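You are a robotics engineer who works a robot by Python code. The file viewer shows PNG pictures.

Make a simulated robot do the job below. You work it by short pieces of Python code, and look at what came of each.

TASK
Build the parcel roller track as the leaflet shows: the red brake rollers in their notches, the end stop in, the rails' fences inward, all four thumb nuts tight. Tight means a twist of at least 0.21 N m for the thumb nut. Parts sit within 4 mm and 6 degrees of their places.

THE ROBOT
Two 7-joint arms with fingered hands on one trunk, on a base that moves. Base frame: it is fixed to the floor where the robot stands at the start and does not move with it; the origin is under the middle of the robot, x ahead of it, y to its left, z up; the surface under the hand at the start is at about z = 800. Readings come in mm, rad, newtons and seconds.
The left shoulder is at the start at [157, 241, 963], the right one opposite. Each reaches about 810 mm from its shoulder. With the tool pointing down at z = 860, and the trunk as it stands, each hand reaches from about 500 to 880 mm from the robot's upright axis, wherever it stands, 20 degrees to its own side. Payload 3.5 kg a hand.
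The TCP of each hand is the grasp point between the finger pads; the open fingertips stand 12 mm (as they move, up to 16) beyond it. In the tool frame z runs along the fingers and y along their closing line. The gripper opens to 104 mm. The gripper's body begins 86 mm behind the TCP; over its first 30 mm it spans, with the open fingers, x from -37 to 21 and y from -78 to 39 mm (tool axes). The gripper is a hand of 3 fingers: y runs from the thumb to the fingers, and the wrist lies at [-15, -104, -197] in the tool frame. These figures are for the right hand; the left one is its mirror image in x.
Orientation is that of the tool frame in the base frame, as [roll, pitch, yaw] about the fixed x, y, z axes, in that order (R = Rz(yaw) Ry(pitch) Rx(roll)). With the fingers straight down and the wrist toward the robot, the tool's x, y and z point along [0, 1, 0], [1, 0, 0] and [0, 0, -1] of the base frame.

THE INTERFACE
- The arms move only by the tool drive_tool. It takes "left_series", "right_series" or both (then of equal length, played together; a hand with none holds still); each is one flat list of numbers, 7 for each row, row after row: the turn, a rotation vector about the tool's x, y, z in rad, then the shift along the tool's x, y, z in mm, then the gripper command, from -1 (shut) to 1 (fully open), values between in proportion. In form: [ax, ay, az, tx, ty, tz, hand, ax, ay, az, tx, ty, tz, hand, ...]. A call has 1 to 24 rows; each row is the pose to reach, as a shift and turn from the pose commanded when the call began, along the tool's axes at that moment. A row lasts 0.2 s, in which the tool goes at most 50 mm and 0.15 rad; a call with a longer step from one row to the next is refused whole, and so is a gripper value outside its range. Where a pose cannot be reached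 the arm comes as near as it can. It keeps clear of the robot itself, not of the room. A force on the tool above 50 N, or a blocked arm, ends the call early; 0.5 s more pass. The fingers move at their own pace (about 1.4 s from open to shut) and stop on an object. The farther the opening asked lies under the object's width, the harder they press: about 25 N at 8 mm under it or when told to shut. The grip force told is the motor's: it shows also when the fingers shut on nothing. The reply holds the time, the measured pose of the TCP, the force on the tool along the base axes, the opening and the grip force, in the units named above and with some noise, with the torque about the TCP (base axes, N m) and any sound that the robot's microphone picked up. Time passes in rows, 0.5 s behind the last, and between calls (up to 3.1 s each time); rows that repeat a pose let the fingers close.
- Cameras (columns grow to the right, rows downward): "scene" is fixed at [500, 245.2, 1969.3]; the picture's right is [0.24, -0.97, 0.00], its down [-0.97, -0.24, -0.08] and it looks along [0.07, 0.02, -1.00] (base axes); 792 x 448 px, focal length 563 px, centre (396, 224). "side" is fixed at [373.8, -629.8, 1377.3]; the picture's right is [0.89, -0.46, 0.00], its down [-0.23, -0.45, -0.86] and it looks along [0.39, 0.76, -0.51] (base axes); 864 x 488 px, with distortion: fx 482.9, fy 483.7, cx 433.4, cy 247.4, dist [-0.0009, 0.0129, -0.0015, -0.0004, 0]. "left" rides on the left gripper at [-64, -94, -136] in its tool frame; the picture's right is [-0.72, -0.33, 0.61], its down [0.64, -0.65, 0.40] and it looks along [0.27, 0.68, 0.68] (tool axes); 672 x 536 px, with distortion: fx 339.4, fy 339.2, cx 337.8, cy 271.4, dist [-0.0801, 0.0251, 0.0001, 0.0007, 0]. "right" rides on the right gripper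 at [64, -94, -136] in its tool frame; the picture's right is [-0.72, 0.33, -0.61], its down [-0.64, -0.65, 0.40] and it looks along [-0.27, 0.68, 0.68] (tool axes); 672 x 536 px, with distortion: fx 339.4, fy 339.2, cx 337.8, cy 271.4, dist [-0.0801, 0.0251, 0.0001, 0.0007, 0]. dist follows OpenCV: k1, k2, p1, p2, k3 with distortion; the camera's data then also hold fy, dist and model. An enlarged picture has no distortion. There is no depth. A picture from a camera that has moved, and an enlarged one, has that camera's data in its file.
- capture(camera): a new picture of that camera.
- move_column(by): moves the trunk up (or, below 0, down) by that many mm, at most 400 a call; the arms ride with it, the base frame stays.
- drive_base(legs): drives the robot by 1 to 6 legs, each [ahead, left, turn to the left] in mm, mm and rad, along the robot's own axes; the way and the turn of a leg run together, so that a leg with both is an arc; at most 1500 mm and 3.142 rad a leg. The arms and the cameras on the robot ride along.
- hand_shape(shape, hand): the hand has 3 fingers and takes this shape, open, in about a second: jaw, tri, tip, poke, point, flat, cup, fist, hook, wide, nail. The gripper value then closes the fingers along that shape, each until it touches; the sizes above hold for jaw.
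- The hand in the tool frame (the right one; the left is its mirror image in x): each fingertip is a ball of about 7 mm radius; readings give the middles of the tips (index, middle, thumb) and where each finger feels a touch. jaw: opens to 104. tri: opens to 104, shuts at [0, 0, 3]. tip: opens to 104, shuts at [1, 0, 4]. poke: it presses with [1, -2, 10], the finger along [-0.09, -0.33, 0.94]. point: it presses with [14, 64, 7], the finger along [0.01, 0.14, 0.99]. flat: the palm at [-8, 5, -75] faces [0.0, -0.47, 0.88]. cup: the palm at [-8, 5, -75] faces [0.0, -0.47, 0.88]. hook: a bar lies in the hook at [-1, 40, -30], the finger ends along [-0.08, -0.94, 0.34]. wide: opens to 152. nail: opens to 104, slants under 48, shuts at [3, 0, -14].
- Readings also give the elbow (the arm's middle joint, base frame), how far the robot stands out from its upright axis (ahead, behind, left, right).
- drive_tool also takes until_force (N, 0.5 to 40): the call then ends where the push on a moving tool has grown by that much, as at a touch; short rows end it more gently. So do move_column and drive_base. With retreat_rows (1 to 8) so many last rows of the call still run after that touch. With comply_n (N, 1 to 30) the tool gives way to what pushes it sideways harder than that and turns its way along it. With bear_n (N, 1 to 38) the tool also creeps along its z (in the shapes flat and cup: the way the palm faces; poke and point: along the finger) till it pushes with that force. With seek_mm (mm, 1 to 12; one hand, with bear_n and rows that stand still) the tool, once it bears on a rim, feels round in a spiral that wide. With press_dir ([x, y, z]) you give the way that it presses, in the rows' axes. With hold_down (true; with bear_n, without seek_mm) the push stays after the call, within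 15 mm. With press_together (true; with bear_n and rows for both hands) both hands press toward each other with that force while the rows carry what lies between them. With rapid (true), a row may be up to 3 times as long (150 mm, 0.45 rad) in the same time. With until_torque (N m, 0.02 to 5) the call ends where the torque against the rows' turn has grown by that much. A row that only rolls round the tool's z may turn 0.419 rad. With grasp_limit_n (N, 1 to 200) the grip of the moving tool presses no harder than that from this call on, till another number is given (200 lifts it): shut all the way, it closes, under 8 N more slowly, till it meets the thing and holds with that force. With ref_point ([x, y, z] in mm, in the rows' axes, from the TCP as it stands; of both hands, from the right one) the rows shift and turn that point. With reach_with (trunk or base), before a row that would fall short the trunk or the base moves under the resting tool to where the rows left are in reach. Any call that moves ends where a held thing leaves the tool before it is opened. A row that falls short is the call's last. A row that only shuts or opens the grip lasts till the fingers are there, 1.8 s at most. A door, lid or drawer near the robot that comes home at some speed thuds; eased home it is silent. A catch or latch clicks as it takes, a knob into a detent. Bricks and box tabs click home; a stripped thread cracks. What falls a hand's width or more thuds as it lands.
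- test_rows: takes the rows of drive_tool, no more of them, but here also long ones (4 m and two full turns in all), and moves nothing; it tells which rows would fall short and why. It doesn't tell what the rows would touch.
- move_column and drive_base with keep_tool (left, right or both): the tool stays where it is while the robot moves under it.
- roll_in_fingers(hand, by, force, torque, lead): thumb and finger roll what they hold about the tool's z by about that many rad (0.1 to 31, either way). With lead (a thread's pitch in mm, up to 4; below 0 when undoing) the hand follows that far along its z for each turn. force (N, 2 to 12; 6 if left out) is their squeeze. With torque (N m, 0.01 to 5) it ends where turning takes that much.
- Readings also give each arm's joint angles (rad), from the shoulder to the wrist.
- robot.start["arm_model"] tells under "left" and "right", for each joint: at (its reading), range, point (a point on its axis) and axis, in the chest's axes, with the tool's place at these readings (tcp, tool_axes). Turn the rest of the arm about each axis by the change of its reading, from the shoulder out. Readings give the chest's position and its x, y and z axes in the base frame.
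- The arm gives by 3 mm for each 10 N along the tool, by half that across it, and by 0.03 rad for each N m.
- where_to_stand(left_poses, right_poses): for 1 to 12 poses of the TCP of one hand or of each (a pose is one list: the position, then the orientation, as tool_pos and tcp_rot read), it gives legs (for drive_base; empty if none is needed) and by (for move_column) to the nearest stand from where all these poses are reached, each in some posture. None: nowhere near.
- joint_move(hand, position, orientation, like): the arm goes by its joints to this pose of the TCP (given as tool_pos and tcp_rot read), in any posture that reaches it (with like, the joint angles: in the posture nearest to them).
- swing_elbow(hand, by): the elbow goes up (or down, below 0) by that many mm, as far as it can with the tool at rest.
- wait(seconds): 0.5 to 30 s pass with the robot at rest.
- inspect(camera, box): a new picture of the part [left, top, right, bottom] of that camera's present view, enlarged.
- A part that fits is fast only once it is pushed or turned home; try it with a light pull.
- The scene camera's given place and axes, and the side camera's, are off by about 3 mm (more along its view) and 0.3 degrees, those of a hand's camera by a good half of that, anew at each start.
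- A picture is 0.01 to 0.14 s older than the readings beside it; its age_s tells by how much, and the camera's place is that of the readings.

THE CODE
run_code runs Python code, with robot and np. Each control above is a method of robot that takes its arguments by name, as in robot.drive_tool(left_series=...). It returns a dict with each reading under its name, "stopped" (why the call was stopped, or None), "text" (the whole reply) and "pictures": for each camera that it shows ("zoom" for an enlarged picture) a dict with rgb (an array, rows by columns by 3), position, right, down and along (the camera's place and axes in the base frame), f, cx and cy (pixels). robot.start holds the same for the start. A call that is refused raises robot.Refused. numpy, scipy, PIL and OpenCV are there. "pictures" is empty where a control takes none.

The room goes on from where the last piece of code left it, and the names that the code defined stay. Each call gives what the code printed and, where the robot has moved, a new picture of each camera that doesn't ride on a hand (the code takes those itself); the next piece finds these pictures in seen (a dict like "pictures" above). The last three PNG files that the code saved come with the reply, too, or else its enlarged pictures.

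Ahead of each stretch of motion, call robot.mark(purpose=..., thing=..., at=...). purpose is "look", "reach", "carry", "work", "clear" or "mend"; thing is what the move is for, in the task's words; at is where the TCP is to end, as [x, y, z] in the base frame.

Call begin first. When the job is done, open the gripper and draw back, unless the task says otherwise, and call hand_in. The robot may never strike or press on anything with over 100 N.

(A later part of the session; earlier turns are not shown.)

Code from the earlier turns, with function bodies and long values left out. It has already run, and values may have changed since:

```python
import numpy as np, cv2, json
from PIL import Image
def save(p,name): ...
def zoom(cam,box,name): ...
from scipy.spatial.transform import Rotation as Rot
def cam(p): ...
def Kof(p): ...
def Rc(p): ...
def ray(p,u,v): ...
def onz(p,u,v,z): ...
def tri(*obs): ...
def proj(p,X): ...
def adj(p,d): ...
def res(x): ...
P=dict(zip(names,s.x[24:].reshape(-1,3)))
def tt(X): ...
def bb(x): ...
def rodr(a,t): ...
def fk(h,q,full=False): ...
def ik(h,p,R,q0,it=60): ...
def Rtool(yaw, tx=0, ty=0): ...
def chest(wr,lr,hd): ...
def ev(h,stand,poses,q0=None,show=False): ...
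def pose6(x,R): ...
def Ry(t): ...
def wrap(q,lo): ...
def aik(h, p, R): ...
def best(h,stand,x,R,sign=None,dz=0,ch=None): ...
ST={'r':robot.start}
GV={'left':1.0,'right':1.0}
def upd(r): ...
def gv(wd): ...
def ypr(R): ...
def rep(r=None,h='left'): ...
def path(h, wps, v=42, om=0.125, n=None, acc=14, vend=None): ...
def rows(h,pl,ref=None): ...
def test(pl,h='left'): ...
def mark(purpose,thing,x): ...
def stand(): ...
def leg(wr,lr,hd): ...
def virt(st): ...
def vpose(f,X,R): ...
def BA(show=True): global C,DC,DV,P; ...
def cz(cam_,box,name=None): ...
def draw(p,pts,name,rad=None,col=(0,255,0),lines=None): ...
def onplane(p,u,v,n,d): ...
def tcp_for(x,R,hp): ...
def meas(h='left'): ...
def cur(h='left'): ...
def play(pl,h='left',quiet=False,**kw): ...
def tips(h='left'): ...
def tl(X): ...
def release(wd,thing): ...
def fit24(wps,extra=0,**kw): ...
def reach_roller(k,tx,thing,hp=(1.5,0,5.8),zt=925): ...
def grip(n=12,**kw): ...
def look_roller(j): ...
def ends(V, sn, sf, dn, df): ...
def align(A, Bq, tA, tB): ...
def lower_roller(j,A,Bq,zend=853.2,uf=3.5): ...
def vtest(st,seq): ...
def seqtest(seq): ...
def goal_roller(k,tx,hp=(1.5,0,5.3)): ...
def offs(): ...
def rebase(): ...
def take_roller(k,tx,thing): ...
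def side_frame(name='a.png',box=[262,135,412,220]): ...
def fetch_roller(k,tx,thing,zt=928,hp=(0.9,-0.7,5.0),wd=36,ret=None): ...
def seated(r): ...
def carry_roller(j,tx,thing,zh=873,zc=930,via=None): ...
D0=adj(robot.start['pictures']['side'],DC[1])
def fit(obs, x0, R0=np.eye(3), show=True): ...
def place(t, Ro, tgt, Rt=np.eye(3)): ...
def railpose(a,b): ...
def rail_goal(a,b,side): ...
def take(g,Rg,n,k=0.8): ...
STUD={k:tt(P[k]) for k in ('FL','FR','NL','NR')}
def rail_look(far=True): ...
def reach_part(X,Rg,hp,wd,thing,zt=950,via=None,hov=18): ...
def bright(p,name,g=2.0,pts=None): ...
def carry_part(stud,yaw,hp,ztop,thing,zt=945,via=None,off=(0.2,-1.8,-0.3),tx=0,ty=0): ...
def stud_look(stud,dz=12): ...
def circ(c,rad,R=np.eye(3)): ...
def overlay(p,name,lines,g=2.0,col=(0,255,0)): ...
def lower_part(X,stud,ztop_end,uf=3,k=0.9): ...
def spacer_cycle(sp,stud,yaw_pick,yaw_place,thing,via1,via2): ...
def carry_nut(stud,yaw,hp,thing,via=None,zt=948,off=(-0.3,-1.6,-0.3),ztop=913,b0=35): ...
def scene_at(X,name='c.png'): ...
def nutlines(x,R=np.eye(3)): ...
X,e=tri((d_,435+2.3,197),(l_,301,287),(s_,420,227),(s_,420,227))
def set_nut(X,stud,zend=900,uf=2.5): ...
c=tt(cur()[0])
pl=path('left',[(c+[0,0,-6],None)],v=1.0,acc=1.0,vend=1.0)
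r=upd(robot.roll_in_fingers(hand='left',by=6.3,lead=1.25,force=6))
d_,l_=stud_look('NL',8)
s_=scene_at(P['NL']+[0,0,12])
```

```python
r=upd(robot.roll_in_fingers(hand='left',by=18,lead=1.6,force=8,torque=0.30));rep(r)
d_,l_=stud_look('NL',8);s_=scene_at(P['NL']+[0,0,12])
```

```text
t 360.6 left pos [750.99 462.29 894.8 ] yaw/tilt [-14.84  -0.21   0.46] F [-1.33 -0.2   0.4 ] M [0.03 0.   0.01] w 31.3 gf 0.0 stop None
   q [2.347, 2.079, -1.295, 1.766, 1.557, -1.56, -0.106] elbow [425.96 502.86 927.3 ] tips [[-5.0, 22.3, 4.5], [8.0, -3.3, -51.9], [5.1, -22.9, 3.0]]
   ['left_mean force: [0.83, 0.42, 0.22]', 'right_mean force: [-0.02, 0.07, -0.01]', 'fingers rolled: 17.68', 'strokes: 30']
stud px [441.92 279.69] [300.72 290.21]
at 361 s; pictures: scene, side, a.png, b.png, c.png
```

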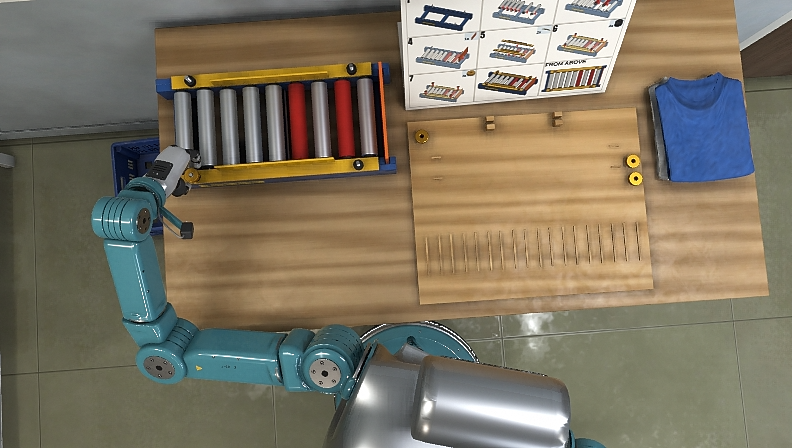

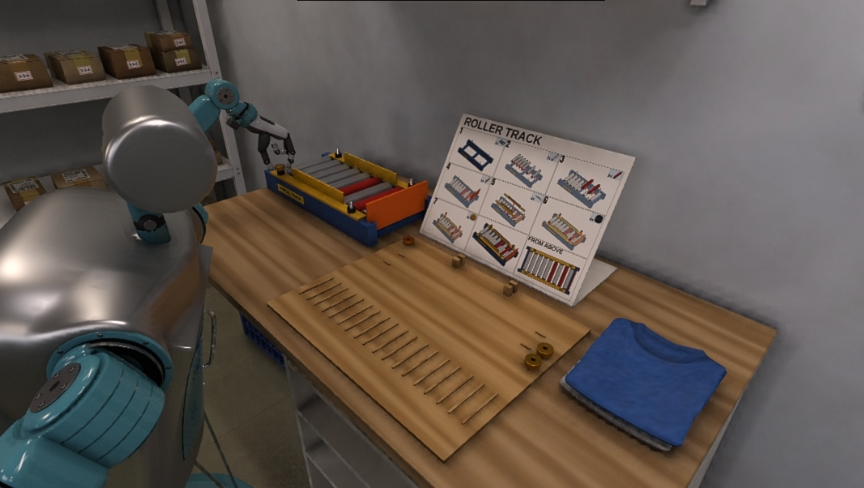

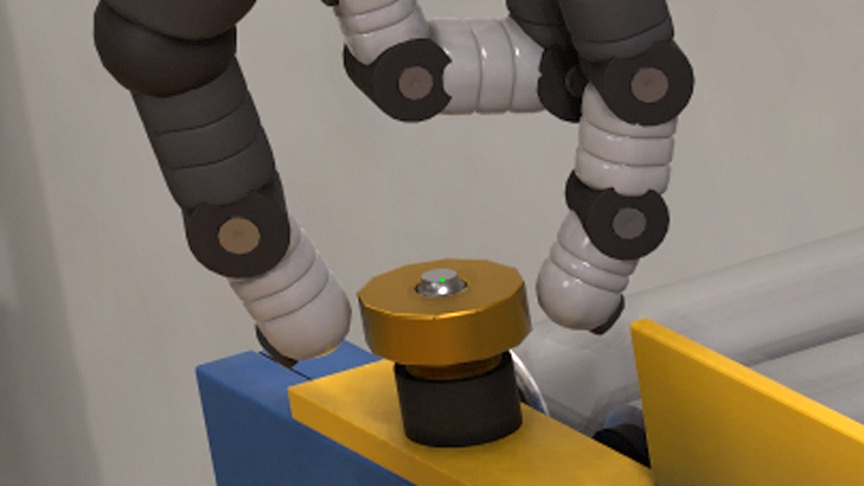

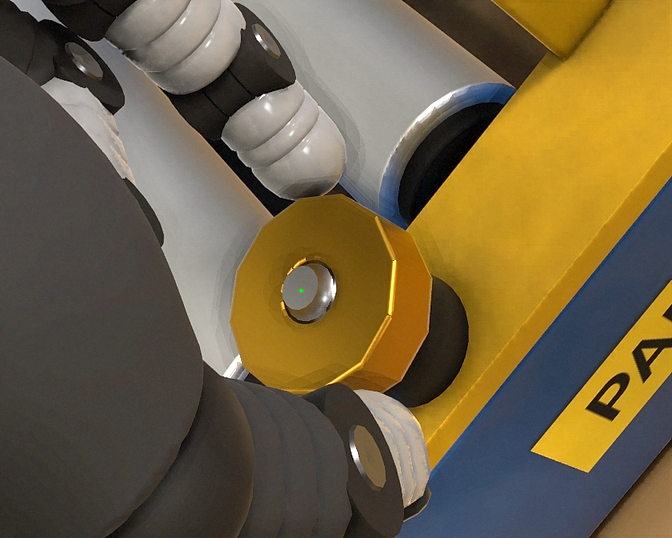

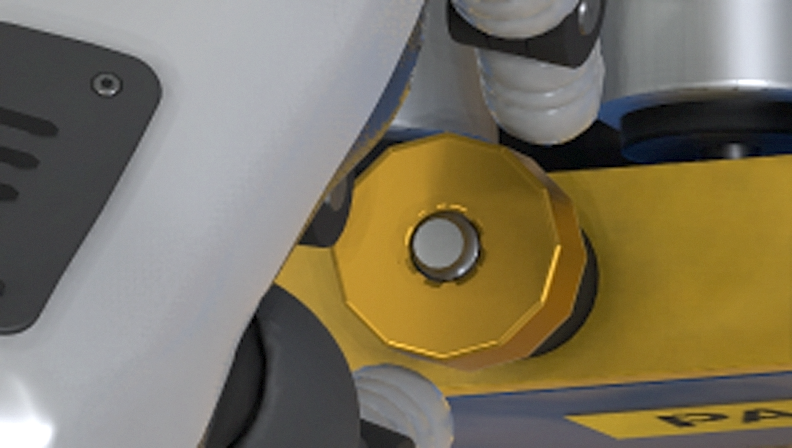

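```python
print(r['text'])
u,v=proj(D0,P['NL']+[0,0,-10])[0];q=cz('side',[u-12,v-7,u+12,v+7]);bright(q,'a.png',2.5)
X,e=tri((d_,441+2.3,287),(l_,309,292),(s_,446,246));print(tt(X),e,tl(X))
for z in (864.7,865.4,876.7,877.4): print(z,proj(q,bb([751.1,464.6,z]))[0])
```

```text
time: 360.6
left_tool_pos: [574.0, 669.5, 894.8]
left_tcp_rot: [3.138, -0.008, 1.622]
left_ft_force: [-1.2, -0.6, 0.4]
left_mean force: [0.83, 0.42, 0.22]
left_wrist_torque: [0.03, 0.01, 0.01]
left_grip_width: 31.3
left_finger_force: 0.0
left_shape: tip
left_fingertips: [[-5.0, 22.3, 4.5], [8.0, -3.3, -51.9], [5.1, -22.9, 3.0]]
left_joint angles: [2.347, 2.079, -1.295, 1.766, 1.557, -1.56, -0.106]
left_elbow: [252.1, 608.9, 927.3]
right_tool_pos: [299.4, -533.5, 929.6]
right_tcp_rot: [2.741, -0.001, 0.488]
right_ft_force: [0.5, -1.2, -0.5]
right_mean force: [-0.02, 0.07, -0.01]
right_wrist_torque: [0.01, -0.02, 0.0]
right_grip_width: 103.8
right_finger_force: 0.1
right_shape: jaw
right_fingertips: [[5.1, 58.1, 2.9], [-10.8, 59.0, 3.7], [0.4, -59.2, 2.6]]
right_joint angles: [2.468, 2.372, -1.22, 2.435, -2.066, 1.566, -2.452]
right_elbow: [6.4, -348.1, 881.1]
trunk travel left (down, up): [-68.0, 686.0]
robot x, y, heading: [114.0, 110.7, -0.187]
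stands out: [394.0, 240.0, 679.0, 661.0]
chest position: [250.1, 83.1, 974.7]
chest axes: [[0.9079, -0.1734, -0.3816], [0.1876, 0.9822, 0.0], [0.3748, -0.0716, 0.9243]]
fingers rolled: 17.68
strokes: 30
[750.89 464.23 891.03] [0.08, 0.09, 0.04] [ 1.82 -0.6   3.78]
864.7 [451.49 342.61]
865.4 [450.86 338.86]
876.7 [440.69 278.01]
877.4 [440.06 274.23]
at 361 s; pictures: a.png
```

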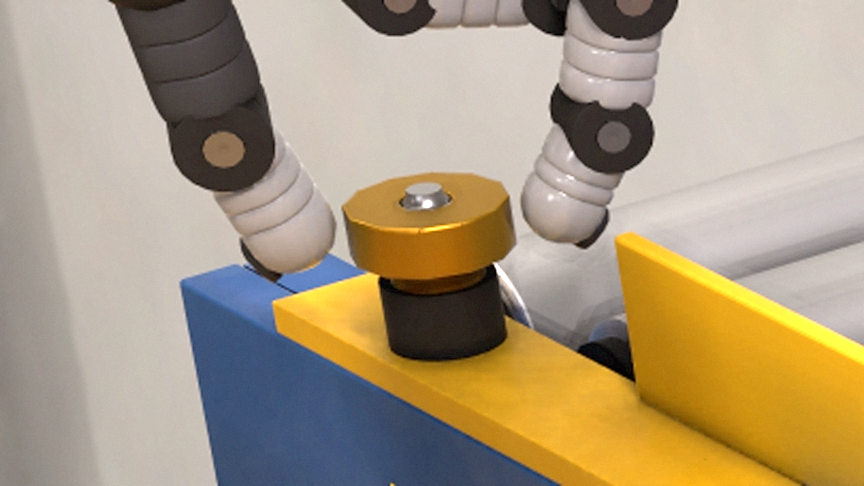

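```python
rebase();GV['left']=gv(35)
p,R=cur();x=tcp_for([750.95,464.3,891.0],R,np.array([0,-0.6,-0.8]))
mark('work','thumb nut on the near left stud',x)
r=play(path('left',[(x,None,gv(35))],v=3,acc=2,vend=1.5))
r=upd(robot.roll_in_fingers(hand='left',by=6,lead=1.25,force=10,torque=0.30));rep(r)
d_,l_=stud_look('NL',8);s_=scene_at(P['NL']+[0,0,12])
```

```text
t 361.5 left pos [751.84 465.28 888.7 ] yaw/tilt [-14.84  -0.15   0.46] F [-0.44 -0.07  0.3 ] M [-0.02  0.02 -0.01] w 35.5 gf 0.0 stop None
   q [2.347, 2.087, -1.309, 1.765, 1.557, -1.546, -0.117] elbow [421.11 503.79 924.3 ] tips [[0.0, 25.7, 3.6], [9.4, -3.8, -47.7], [-0.2, -25.5, 3.1]]
   ["left joints allow a turn about the tool's z of: [1.222, -3.665]"]
   meas-cmd [ 0.31  1.13 -1.5 ] [0.01 0.06 0.  ]
t 390.1 left pos [752.35 465.54 888.5 ] yaw/tilt [-14.84  -0.21   0.46] F [0.03 0.1  0.3 ] M [-0.02  0.04  0.01] w 31.8 gf 0.0 stop None
   q [2.346, 2.089, -1.311, 1.766, 1.557, -1.543, -0.117] elbow [421.11 503.79 924.3 ] tips [[0.2, 22.5, 3.9], [8.5, -4.0, -51.1], [-0.1, -23.7, 2.9]]
   ['left_mean force: [0.84, 0.31, 0.1]', 'right_mean force: [-0.06, -0.05, 0.0]', 'fingers rolled: 5.969', 'strokes: 13']
stud px [441.92 279.69] [293.81 271.52]
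at 390 s; pictures: scene, side, a.png, b.png, c.png
```

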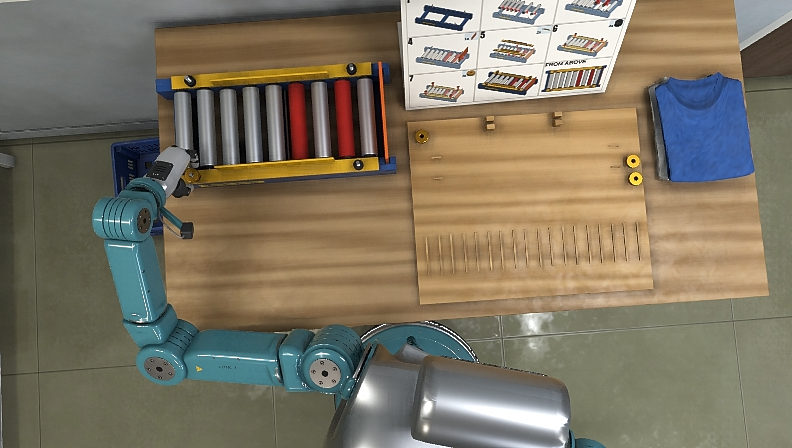

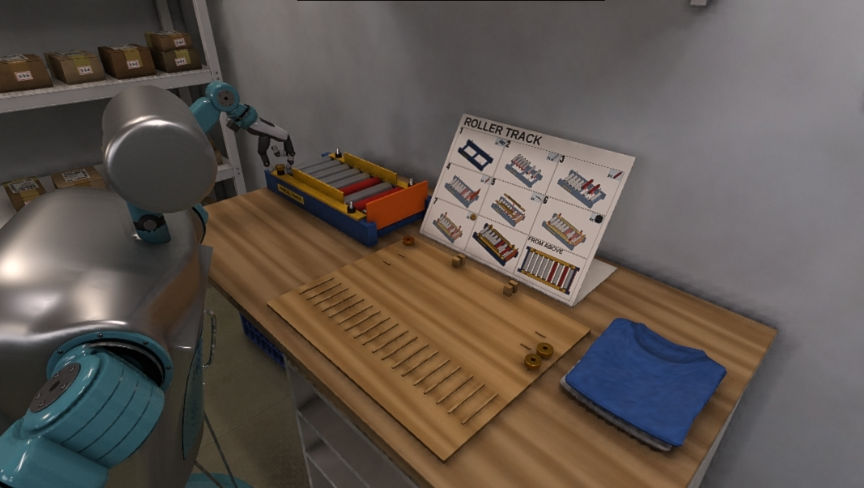

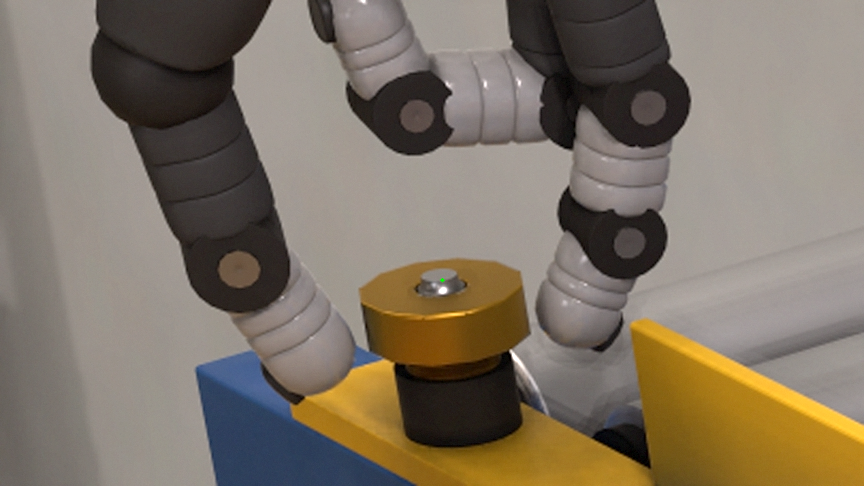

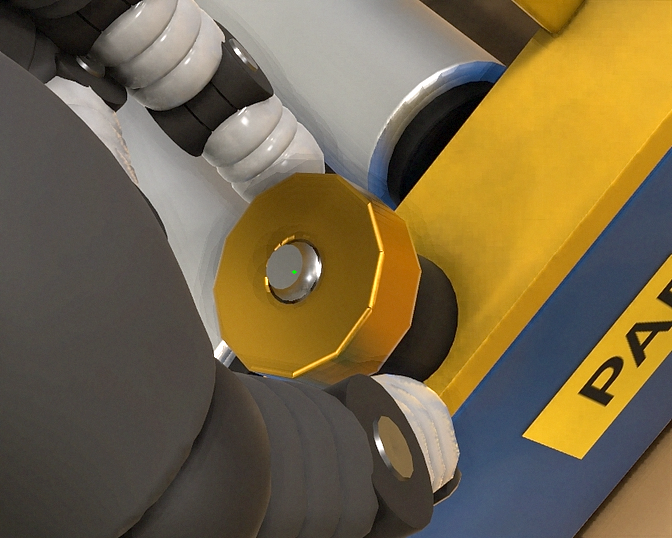

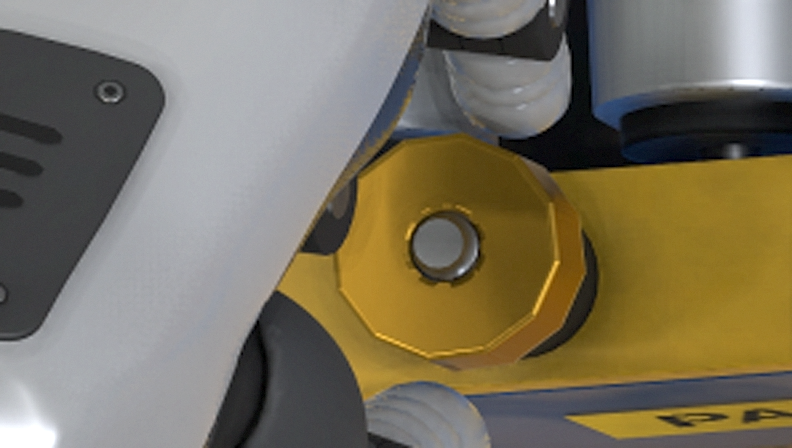

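```python
rebase();p,R=cur();NC=np.array([750.9,464.3,891.0])
x=tcp_for(NC,R,np.array([0,-0.6,-0.8]))+[0,0,0.3];GV['left']=gv(32)
r=play([(bb(x),R,gv(28)),(bb(x),R,-1.0),(bb(x),R,-1.0)],grasp_limit_n=25)
def twist(angle,step,torque,cen):
    p,R=cur();n=int(round(angle/step));pl=[]
    for i in range(1,n+1):
        dR=Rot.from_rotvec(R[:,2]*step*i).as_matrix();pl.append((cen+dR@(p-cen),dR@R,-1.0))
    return play(pl,until_torque=torque)
s0=scene_at(P['NL']+[0,0,12],'a.png')
r=twist(0.6,0.03,0.30,cur()[0]+cur()[1]@np.array([0,-0.6,0]));print(r['left_wrist_torque'])
s_=scene_at(P['NL']+[0,0,12],'b.png');bright(cz('left',[290,265,430,405]),'c.png')
```

```text
t 391.4 left pos [751.02 462.71 889.2 ] yaw/tilt [-14.9   -0.15   0.52] F [ 1.49 -2.89  0.2 ] M [0.02 0.03 0.02] w 21.6 gf 25.0 stop None
   q [2.346, 2.087, -1.306, 1.772, 1.559, -1.548, -0.11] elbow [421.11 503.79 924.3 ] tips [[-0.8, 17.8, 4.4], [8.1, -4.1, -51.1], [-0.8, -17.9, 3.2]]
   ['left_mean force: [0.85, -0.87, 0.46]', 'left_touch: [[1.3, 13.6, 4.0], -, [0.2, -12.6, 3.0]]', 'right_mean force: [-0.01, -0.01, 0.49]', "left joints allow a turn about the tool's z of: [1.222, -3.665]"]
   meas-cmd [-0.46 -1.45 -1.3 ] [ 0.07  0.04 -0.06]
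t 397.3 left pos [749.11 460.69 889.9 ] yaw/tilt [-49.22  -0.15  -0.34] F [-8.15 -6.73  1.1 ] M [-0.04  0.04  0.15] w 20.0 gf 24.7 stop None
   q [2.36, 1.957, -1.312, 1.452, 1.841, -1.735, -0.757] elbow [463.31 496.87 938.3 ] tips [[-1.0, 15.9, 3.5], [9.7, -2.0, -58.9], [-2.2, -16.3, 3.3]]
   ['left_touch: [[0.0, 12.0, 4.0], -, [-0.9, -13.3, 2.9]]', "left joints allow a turn about the tool's z of: [0.524, -4.189]"]
   meas-cmd [-2.18 -3.16 -0.6 ] [-0.73  0.48  0.  ]
[-0.05, 0.03, 0.15]
at 397 s; pictures: scene, side, a.png, b.png, c.png
```

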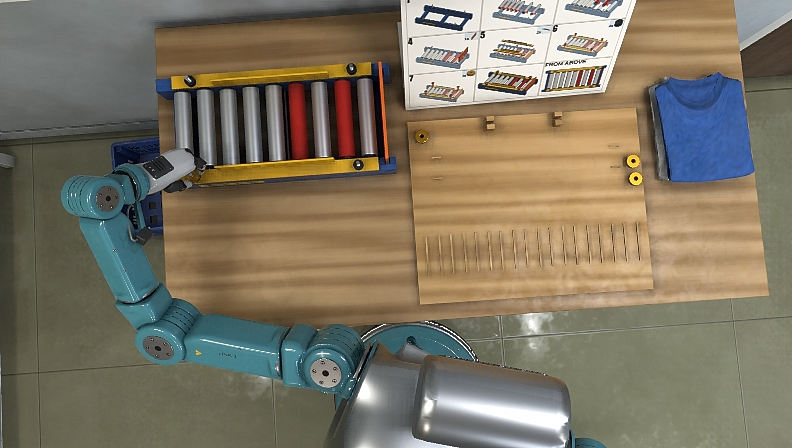

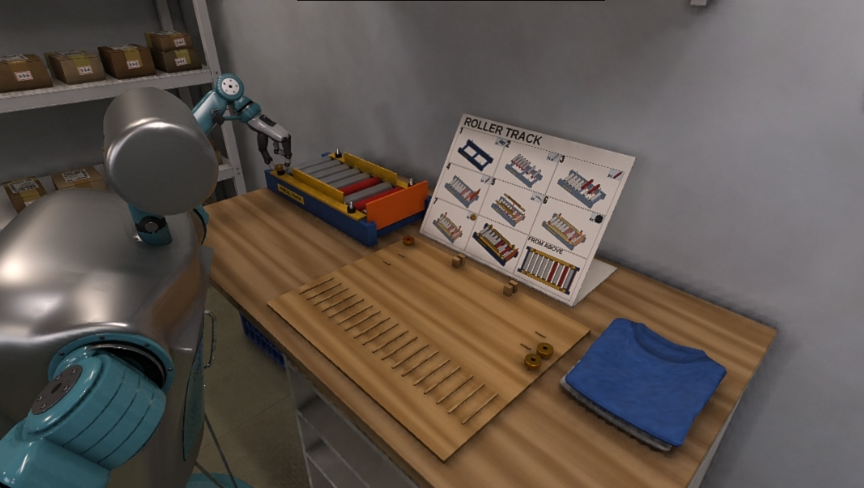

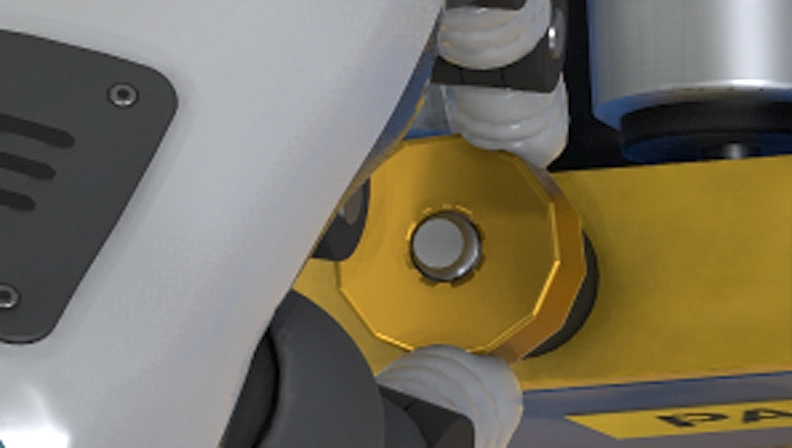

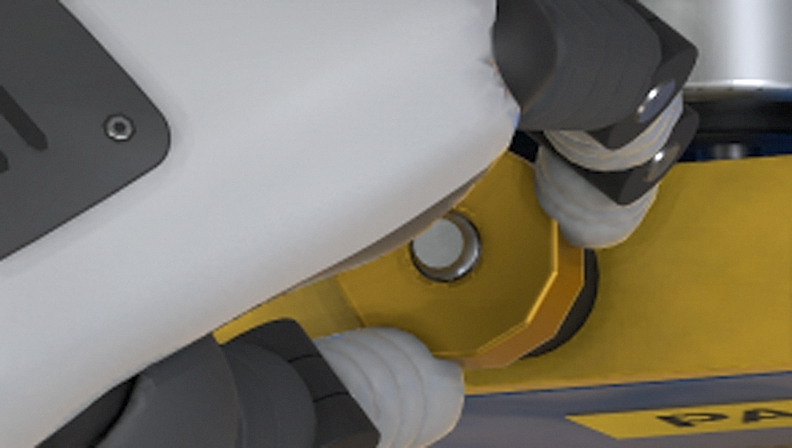

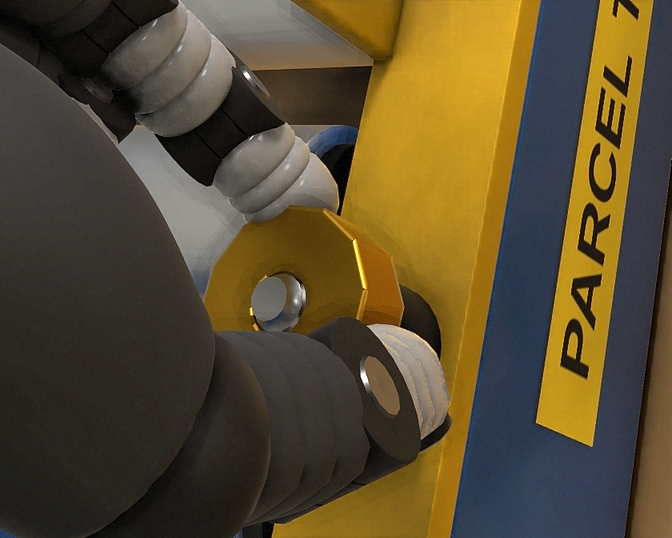

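```python
d_old=d_
X=P['NL']+[0,0,8];u,v=proj(D0,X)[0];d_new=cz('side',[u-22,v-12,u+22,v+13])
def crop(p,box,k=4,g=1.6): 
    a=np.clip(255*(np.asarray(p['rgb'])/255.*g)**0.8,0,255).astype(np.uint8)[box[1]:box[3],box[0]:box[2]];return cv2.resize(a,None,fx=k,fy=k,interpolation=cv2.INTER_CUBIC)
Image.fromarray(np.hstack([crop(s0,[395,195,500,300],4,1.5),crop(s_,[395,195,500,300],4,1.8)])).save('a.png')
Image.fromarray(np.vstack([crop(d_old,[340,245,550,390],4,1.8),crop(d_new,[340,245,550,390],4,1.8)])).save('b.png')
for p in (d_old,d_new):
    a=np.asarray(p['rgb']).astype(float);y=(a[...,0]-a[...,2])
    prof=y[250:385,425:465].mean(1);g=np.abs(np.gradient(prof))
    out=[]
    for lo_,hi_ in [(3,18),(106,122),(123,134)]:
        w=g[lo_:hi_]**2;out.append(250+(np.arange(lo_,hi_)*w).sum()/w.sum())
    print(np.round(out,2))
```

```text
[259.97 364.29 378.94]
[260.79 364.94 379.76]
at 397 s; pictures: a.png, b.png
```

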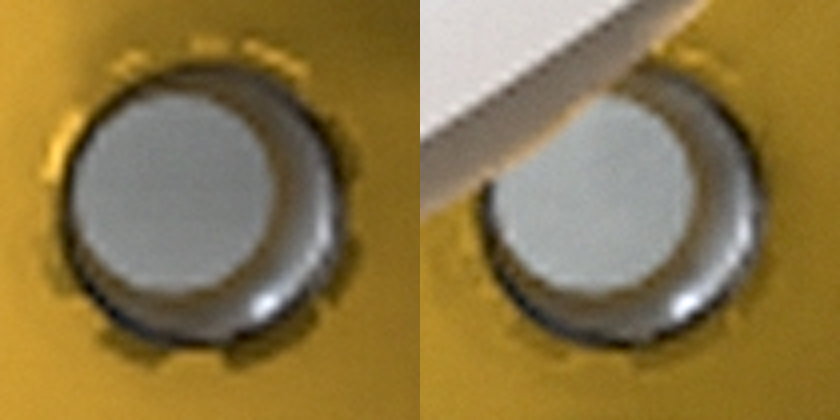

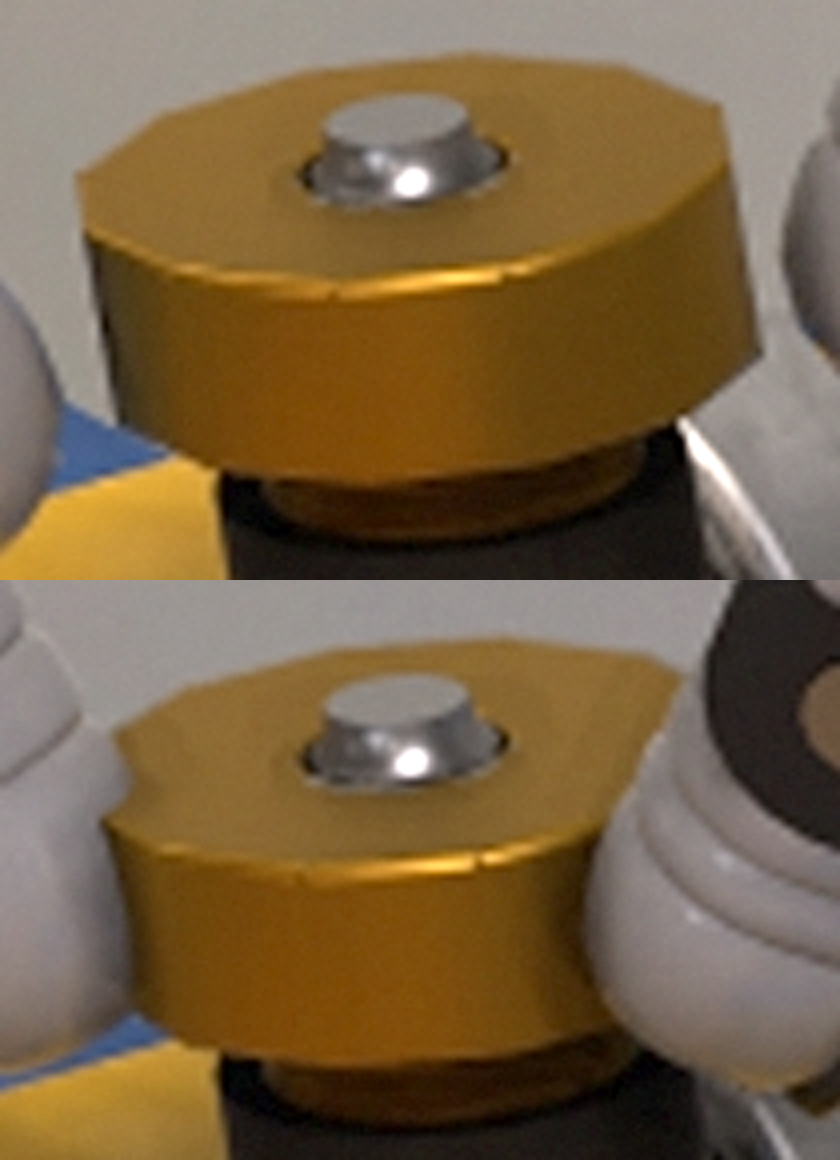

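```python
def nut_pose(stud,yaw,zc=None):
    R=Rtool(yaw);return bb(tcp_for([*NCS[stud],zc or 890.8],R,np.array([-0.3,-0.5,-0.4]))),R
NCS={'NL':[750.9,464.3]}
def regrip(stud,yaw,off=None,n=25):
    p,R=cur();play([(p,R,gv(34))],quiet=True)
    d,dR=offs();d=d if off is None else np.array(off)
    x,Rn=nut_pose(stud,yaw);pl=path('left',[(tt(x)-d,Rn)],v=20,om=0.14,acc=10,vend=10);r=play(pl,quiet=True)
    d,dR=offs();print('off',d);p=x-bb(d)
    return play([(p,Rn,GV['left']),(p,Rn,-1.0)],grasp_limit_n=n)
def nut_torque(stud):
    r=ST['r'];p=tt(meas()[0]);F=tt(r['left_ft_force']);M=tt(r['left_wrist_torque']);d=p-np.r_[NCS[stud],p[2]]
    print('torque about stud',round(M[2]+np.cross(d,F)[2]/1000,3),'tcp off',d[:2])
r=regrip('NL',20)
r=twist(1.2,0.1,0.28,cur()[0]+cur()[1]@np.array([-0.3,-0.5,0]));nut_torque('NL')
d_,l_=stud_look('NL',8)
```

```text
off [-1.05 -1.24 -0.5 ]
t 403.7 left pos [752.48 464.65 888.8 ] yaw/tilt [19.94  0.03 -0.17] F [-0.04  0.54  0.4 ] M [-0.02  0.01  0.08] w 21.8 gf 25.6 stop None
   q [2.204, 2.098, -1.246, 1.972, 1.264, -1.592, 0.613] elbow [416.46 503.7  942.2 ] tips [[0.1, 17.8, 3.7], [7.6, -4.2, -52.6], [-1.2, -18.1, 2.5]]
   ['left_touch: [[0.0, 13.9, 3.8], -, [0.5, -12.6, 2.7]]', "left joints allow a turn about the tool's z of: [1.745, -3.142]"]
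   meas-cmd [ 0.16 -1.34 -2.1 ] [-0.17 -0.03 -0.06]
t 407.5 left pos [750.28 461.37 889.1 ] yaw/tilt [-49.28  -0.09  -0.57] F [ -9.17 -10.92  -0.5 ] M [-0.02 -0.05  0.  ] w 19.9 gf 25.0 stop None
   q [2.286, 1.957, -1.269, 1.44, 1.874, -1.716, -0.764] elbow [460.7  498.55 940.3 ] tips [[-3.4, 14.2, 3.7], [7.3, -1.9, -59.6], [-9.1, -14.1, 1.9]]
   ['left_touch: [[-1.9, 10.2, 3.1], -, [-5.8, -10.4, 1.7]]', "left joints allow a turn about the tool's z of: [0.524, -4.189]"]
   meas-cmd [-2.23 -3.99 -1.8 ] [-0.44  0.37 -0.52]
torque about stud -0.02 tcp off [-0.62 -2.93]
stud px [441.92 279.69] [275.67 303.3 ]
at 407 s; pictures: scene, side, a.png, b.png
```

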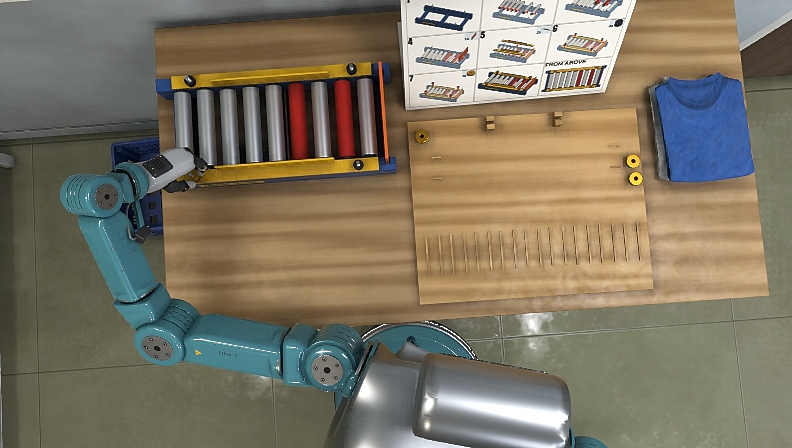

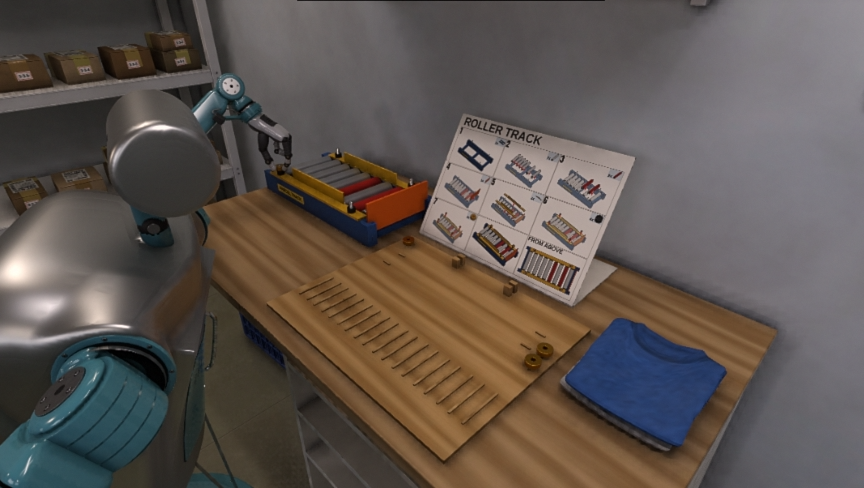

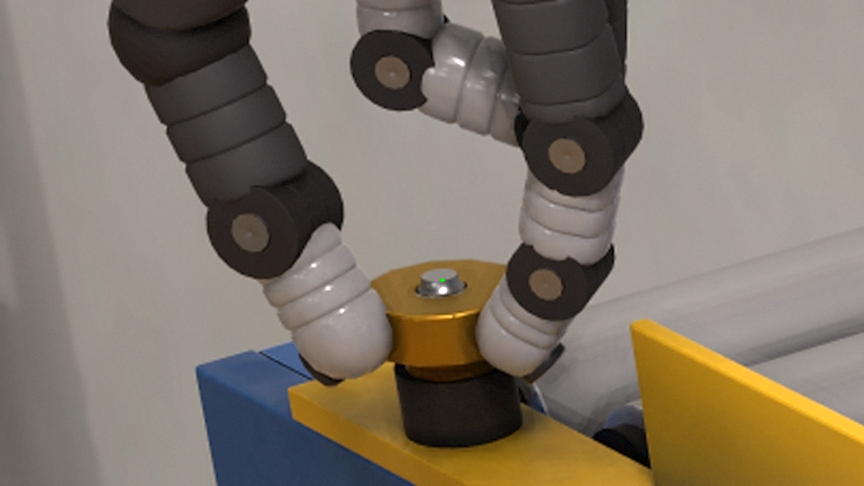

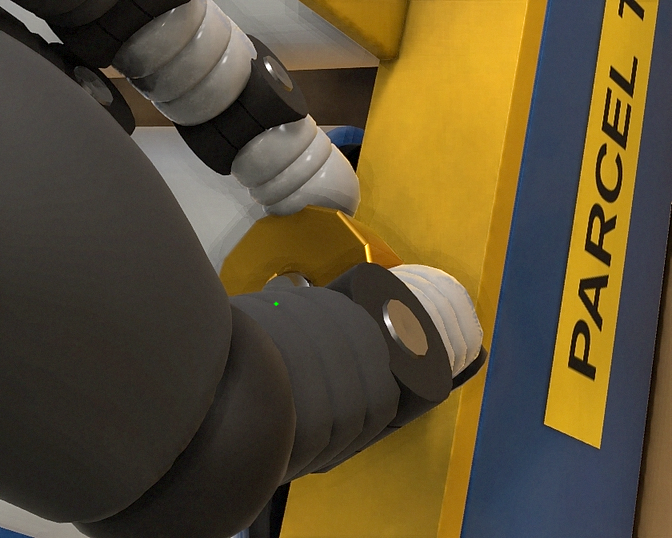

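```python
mark('mend','thumb nut on the near left stud',[750.9,464.3,891])
p,R=cur();play([(p,R,gv(44))],quiet=True)
x,Rn=nut_pose('NL',15);r=play(path('left',[(tt(x)+[0.5,1.2,3],Rn,gv(70))],v=20,om=0.14,acc=10,vend=10))
r=upd(robot.hand_shape(shape='tri',hand='left'));GV['left']=1.0;rep(r)
d_,l_=stud_look('NL',8)
def nut_edges(p):
    a=np.asarray(p['rgb']).astype(float);y=(a[...,0]-a[...,2]);prof=y[250:385,425:465].mean(1);g=np.abs(np.gradient(prof));out=[]
    for lo_,hi_ in [(3,18),(106,122),(123,134)]:
        w=g[lo_:hi_]**2;out.append(250+(np.arange(lo_,hi_)*w).sum()/w.sum())
    return np.round(out,2)
print(nut_edges(d_));Image.fromarray(np.vstack([crop(d_new,[340,245,550,390],4,1.8),crop(d_,[340,245,550,390],4,1.8)])).save('c.png')
```

```text
t 412.4 left pos [751.97 465.34 891.7 ] yaw/tilt [15.01  0.03 -0.4 ] F [-0.29  0.09 -0.1 ] M [ 0.03 -0.03 -0.01] w 70.2 gf 0.0 stop None
   q [2.136, 2.117, -1.185, 1.939, 1.347, -1.532, 0.515] elbow [408.95 505.48 946.8 ] tips [[0.1, 42.1, 4.2], [8.9, -2.5, -47.1], [-0.1, -42.5, 3.3]]
   ["left joints allow a turn about the tool's z of: [1.745, -3.142]"]
   meas-cmd [ 0.16 -0.58 -1.7 ] [-0.4  -0.07  0.01]
t 413.3 left pos [752.1  465.41 891.7 ] yaw/tilt [14.78 -0.03 -0.4 ] F [ 0.41  0.29 -0.1 ] M [-0.03  0.03 -0.01] w 98.7 gf 0.0 stop None
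   q [2.136, 2.117, -1.185, 1.939, 1.349, -1.532, 0.511] elbow [408.95 505.48 946.8 ] tips [[-8.8, 57.7, 3.1], [9.6, 51.8, 4.1], [-0.4, -58.2, 1.7]]
stud px [441.92 279.69] [318.56 273.8 ]
[259.81 364.2  379.05]
at 413 s; pictures: scene, side, a.png, b.png, c.png
```

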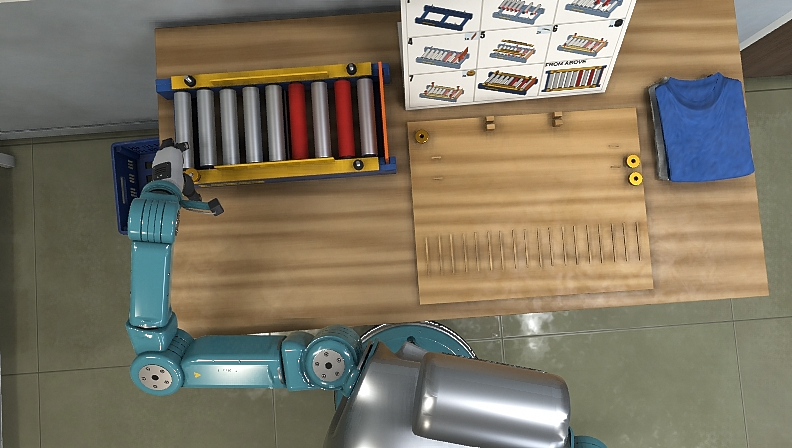

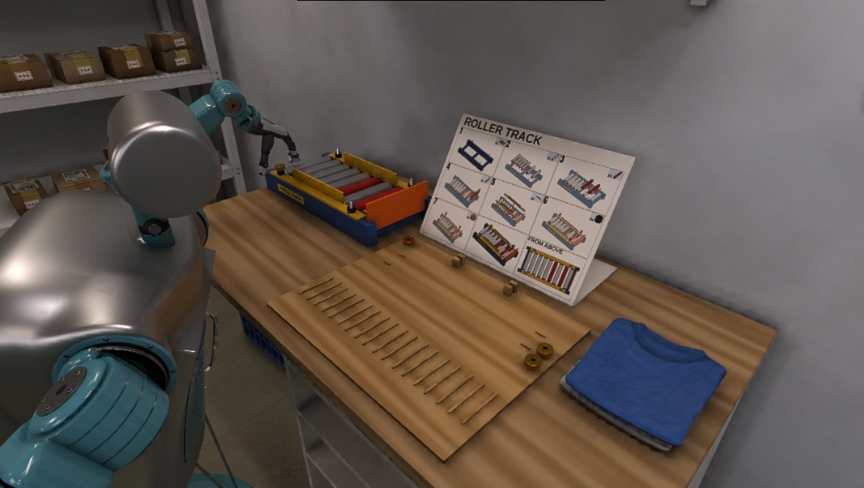

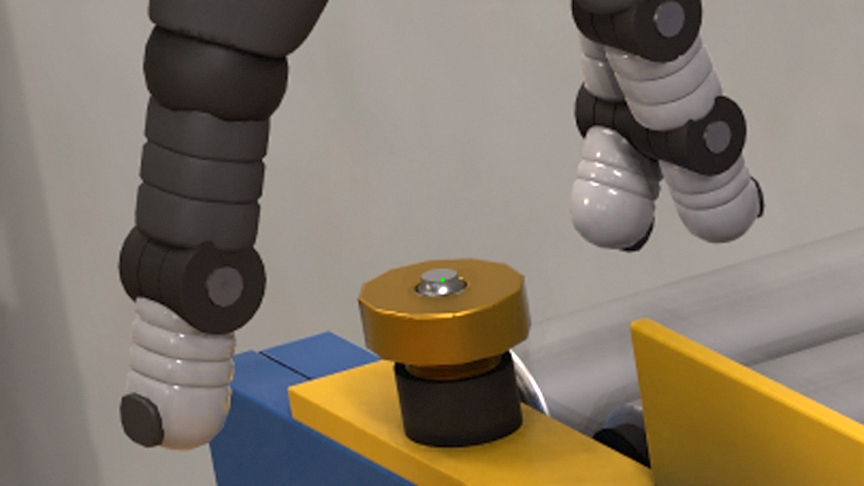

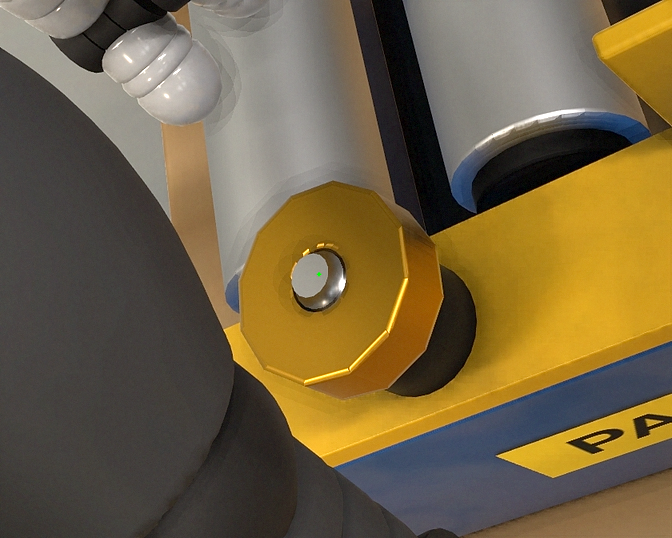

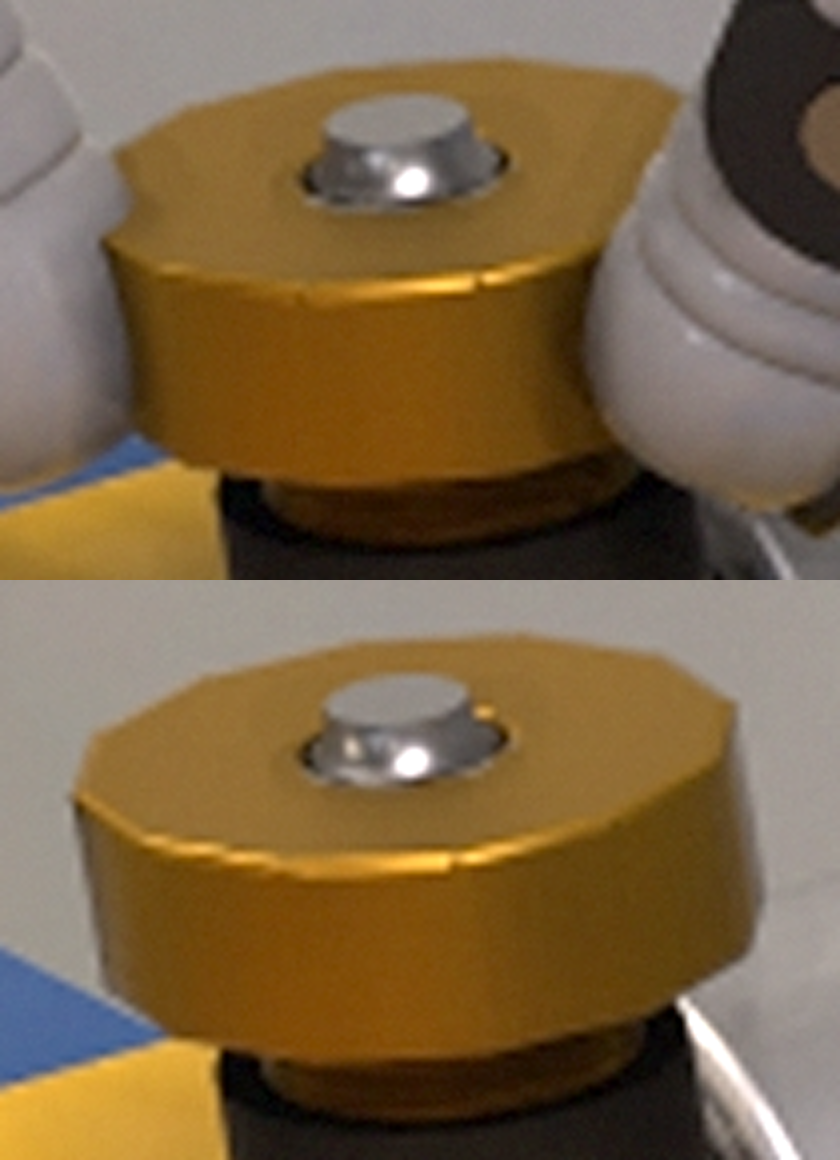

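```python
d,dR=offs();x,Rn=nut_pose('NL',15);x=bb(tcp_for([*NCS['NL'],890.8],Rn,np.array([0.2,0.3,-0.6]))-d*0.8)
mark('work','thumb nut on the near left stud',tt(x))
r=play([(cur()[0]*0.5+x*0.5,Rn,gv(70)),(x,Rn,gv(45)),(x,Rn,-1.0),(x,Rn,-1.0)],grasp_limit_n=200);nut_torque('NL')
bright(cz('left',[290,265,430,405]),'a.png')
if r['left_finger_force']>15:
    r=twist(0.3,0.06,0.28,bb([*NCS['NL'],890])-bb(d*0.8));nut_torque('NL');d_,l_=stud_look('NL',8)
```

```text
t 416.8 left pos [750.57 463.59 889.7 ] yaw/tilt [15.18  0.26 -0.11] F [2.31 2.94 1.8 ] M [ 0.02 -0.03  0.06] w 18.1 gf 25.3 stop None
   q [2.133, 2.119, -1.187, 1.948, 1.347, -1.536, 0.522] elbow [410.58 506.64 953.1 ] tips [[-10.3, 17.3, 3.8], [8.4, 17.8, 3.2], [-1.1, -15.9, 2.8]]
   ['left_mean force: [0.68, 0.93, -0.19]', 'left_touch: [[-7.6, 12.9, 3.7], [6.7, 14.3, 3.8], [-0.2, -13.0, 2.1]]', 'right_mean force: [-0.1, 0.0, 0.13]', "left joints allow a turn about the tool's z of: [1.745, -3.142]"]
   meas-cmd [ 0.14 -0.85 -1.86] [-0.18  0.22  0.18]
torque about stud 0.061 tcp off [-0.33 -0.71]
t 418.2 left pos [750.7  463.02 889.9 ] yaw/tilt [-2.01 -0.15 -0.23] F [ 0.07 -0.44 -0.1 ] M [ 0.02 -0.03  0.16] w 17.3 gf 25.2 stop None
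   q [2.203, 2.122, -1.222, 1.855, 1.497, -1.491, 0.161] elbow [410.32 506.83 939.2 ] tips [[-8.2, 15.5, 4.6], [10.3, 17.5, 3.9], [-3.8, -16.2, 3.2]]
   ['left_touch: [[-6.4, 11.8, 4.0], [8.9, 14.0, 3.6], [-2.2, -11.8, 3.1]]', "left joints allow a turn about the tool's z of: [1.396, -3.491]"]
   meas-cmd [ 0.34 -1.5  -1.66] [-0.23 -0.14  0.18]
torque about stud 0.16 tcp off [-0.2  -1.28]
stud px [441.92 279.69] [292.81 278.62]
at 418 s; pictures: scene, side, a.png, b.png
```

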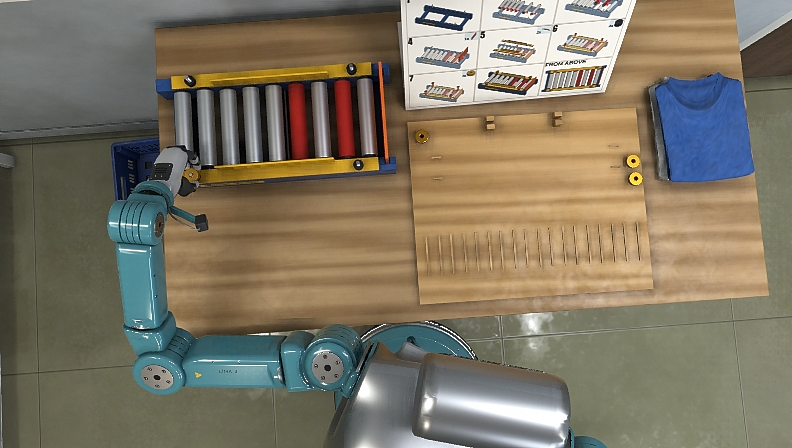

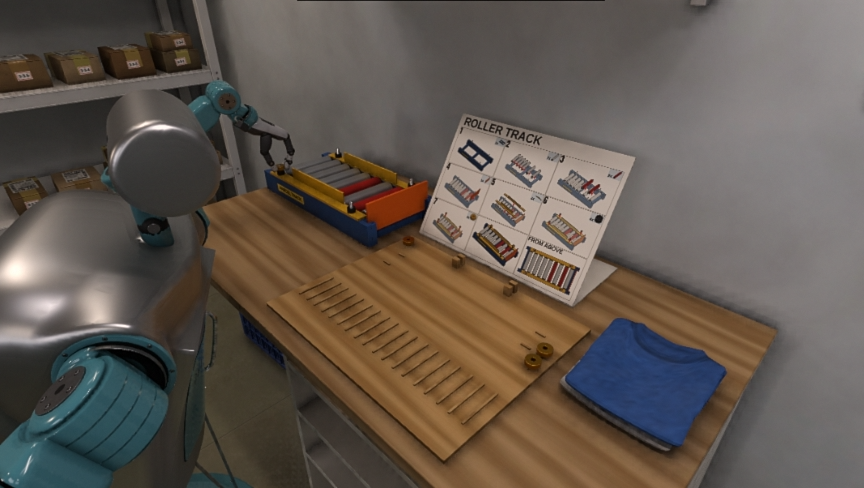

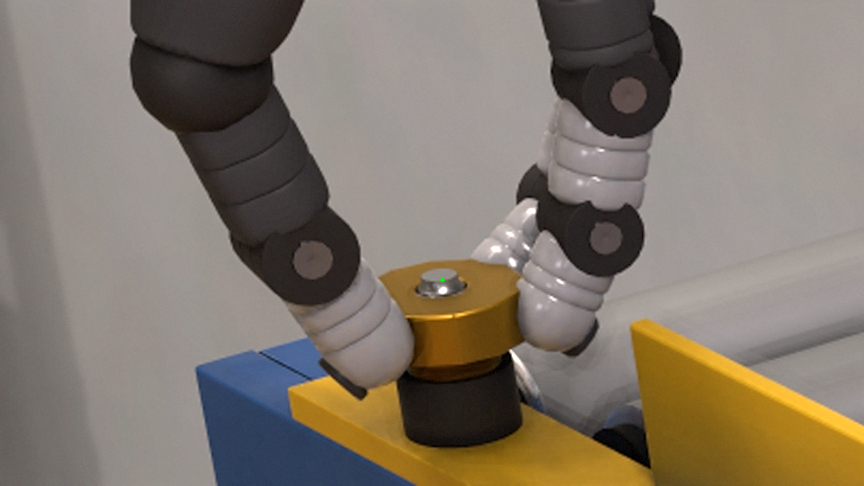

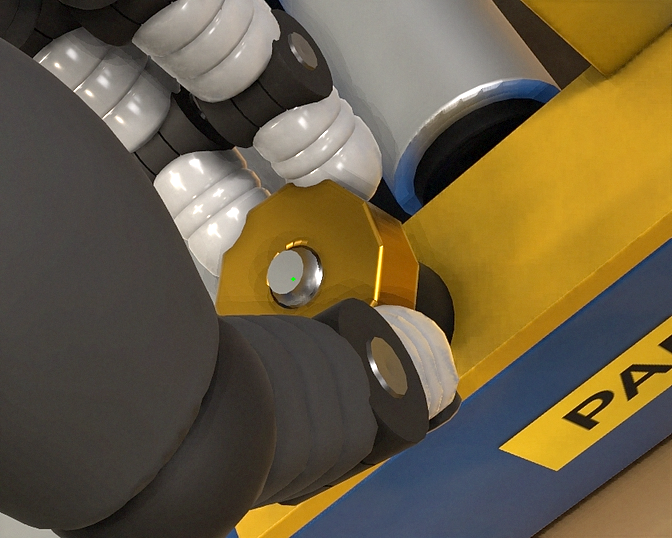

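```python
cen=bb([*NCS['NL'],890])-bb(d*0.8)
r=twist(0.4,0.08,0.14,cen);nut_torque('NL');d_,l_=stud_look('NL',8)
Image.fromarray(crop(d_,[340,245,550,390],4,1.8)).save('c.png')
```

```text
t 420.1 left pos [750.88 463.91 891.1 ] yaw/tilt [-18.57  -0.15  -0.  ] F [-2.15  0.16  0.2 ] M [-0.01 -0.03  0.28] w 17.6 gf 25.0 stop stopped in row 5 (left hand): the torque grew by the amount asked; the commanded pose is now the measured one
   q [2.218, 2.094, -1.229, 1.726, 1.662, -1.504, -0.194] elbow [417.72 504.67 937.4 ] tips [[-10.2, 16.8, 4.6], [10.3, 17.5, 3.9], [-2.1, -16.1, 2.7]]
   ['left_touch: [[-7.3, 13.2, 4.4], [7.5, 13.0, 3.8], [-1.5, -11.7, 3.0]]', "left joints allow a turn about the tool's z of: [1.047, -3.665]", 'stopped in row 5 (left hand): the torque grew by the amount asked; the commanded pose is now the measured one']
torque about stud 0.279 tcp off [-0.02 -0.39]
stud px [441.92 279.69] [300.81 265.9 ]
at 420 s; pictures: scene, side, a.png, b.png, c.png
```

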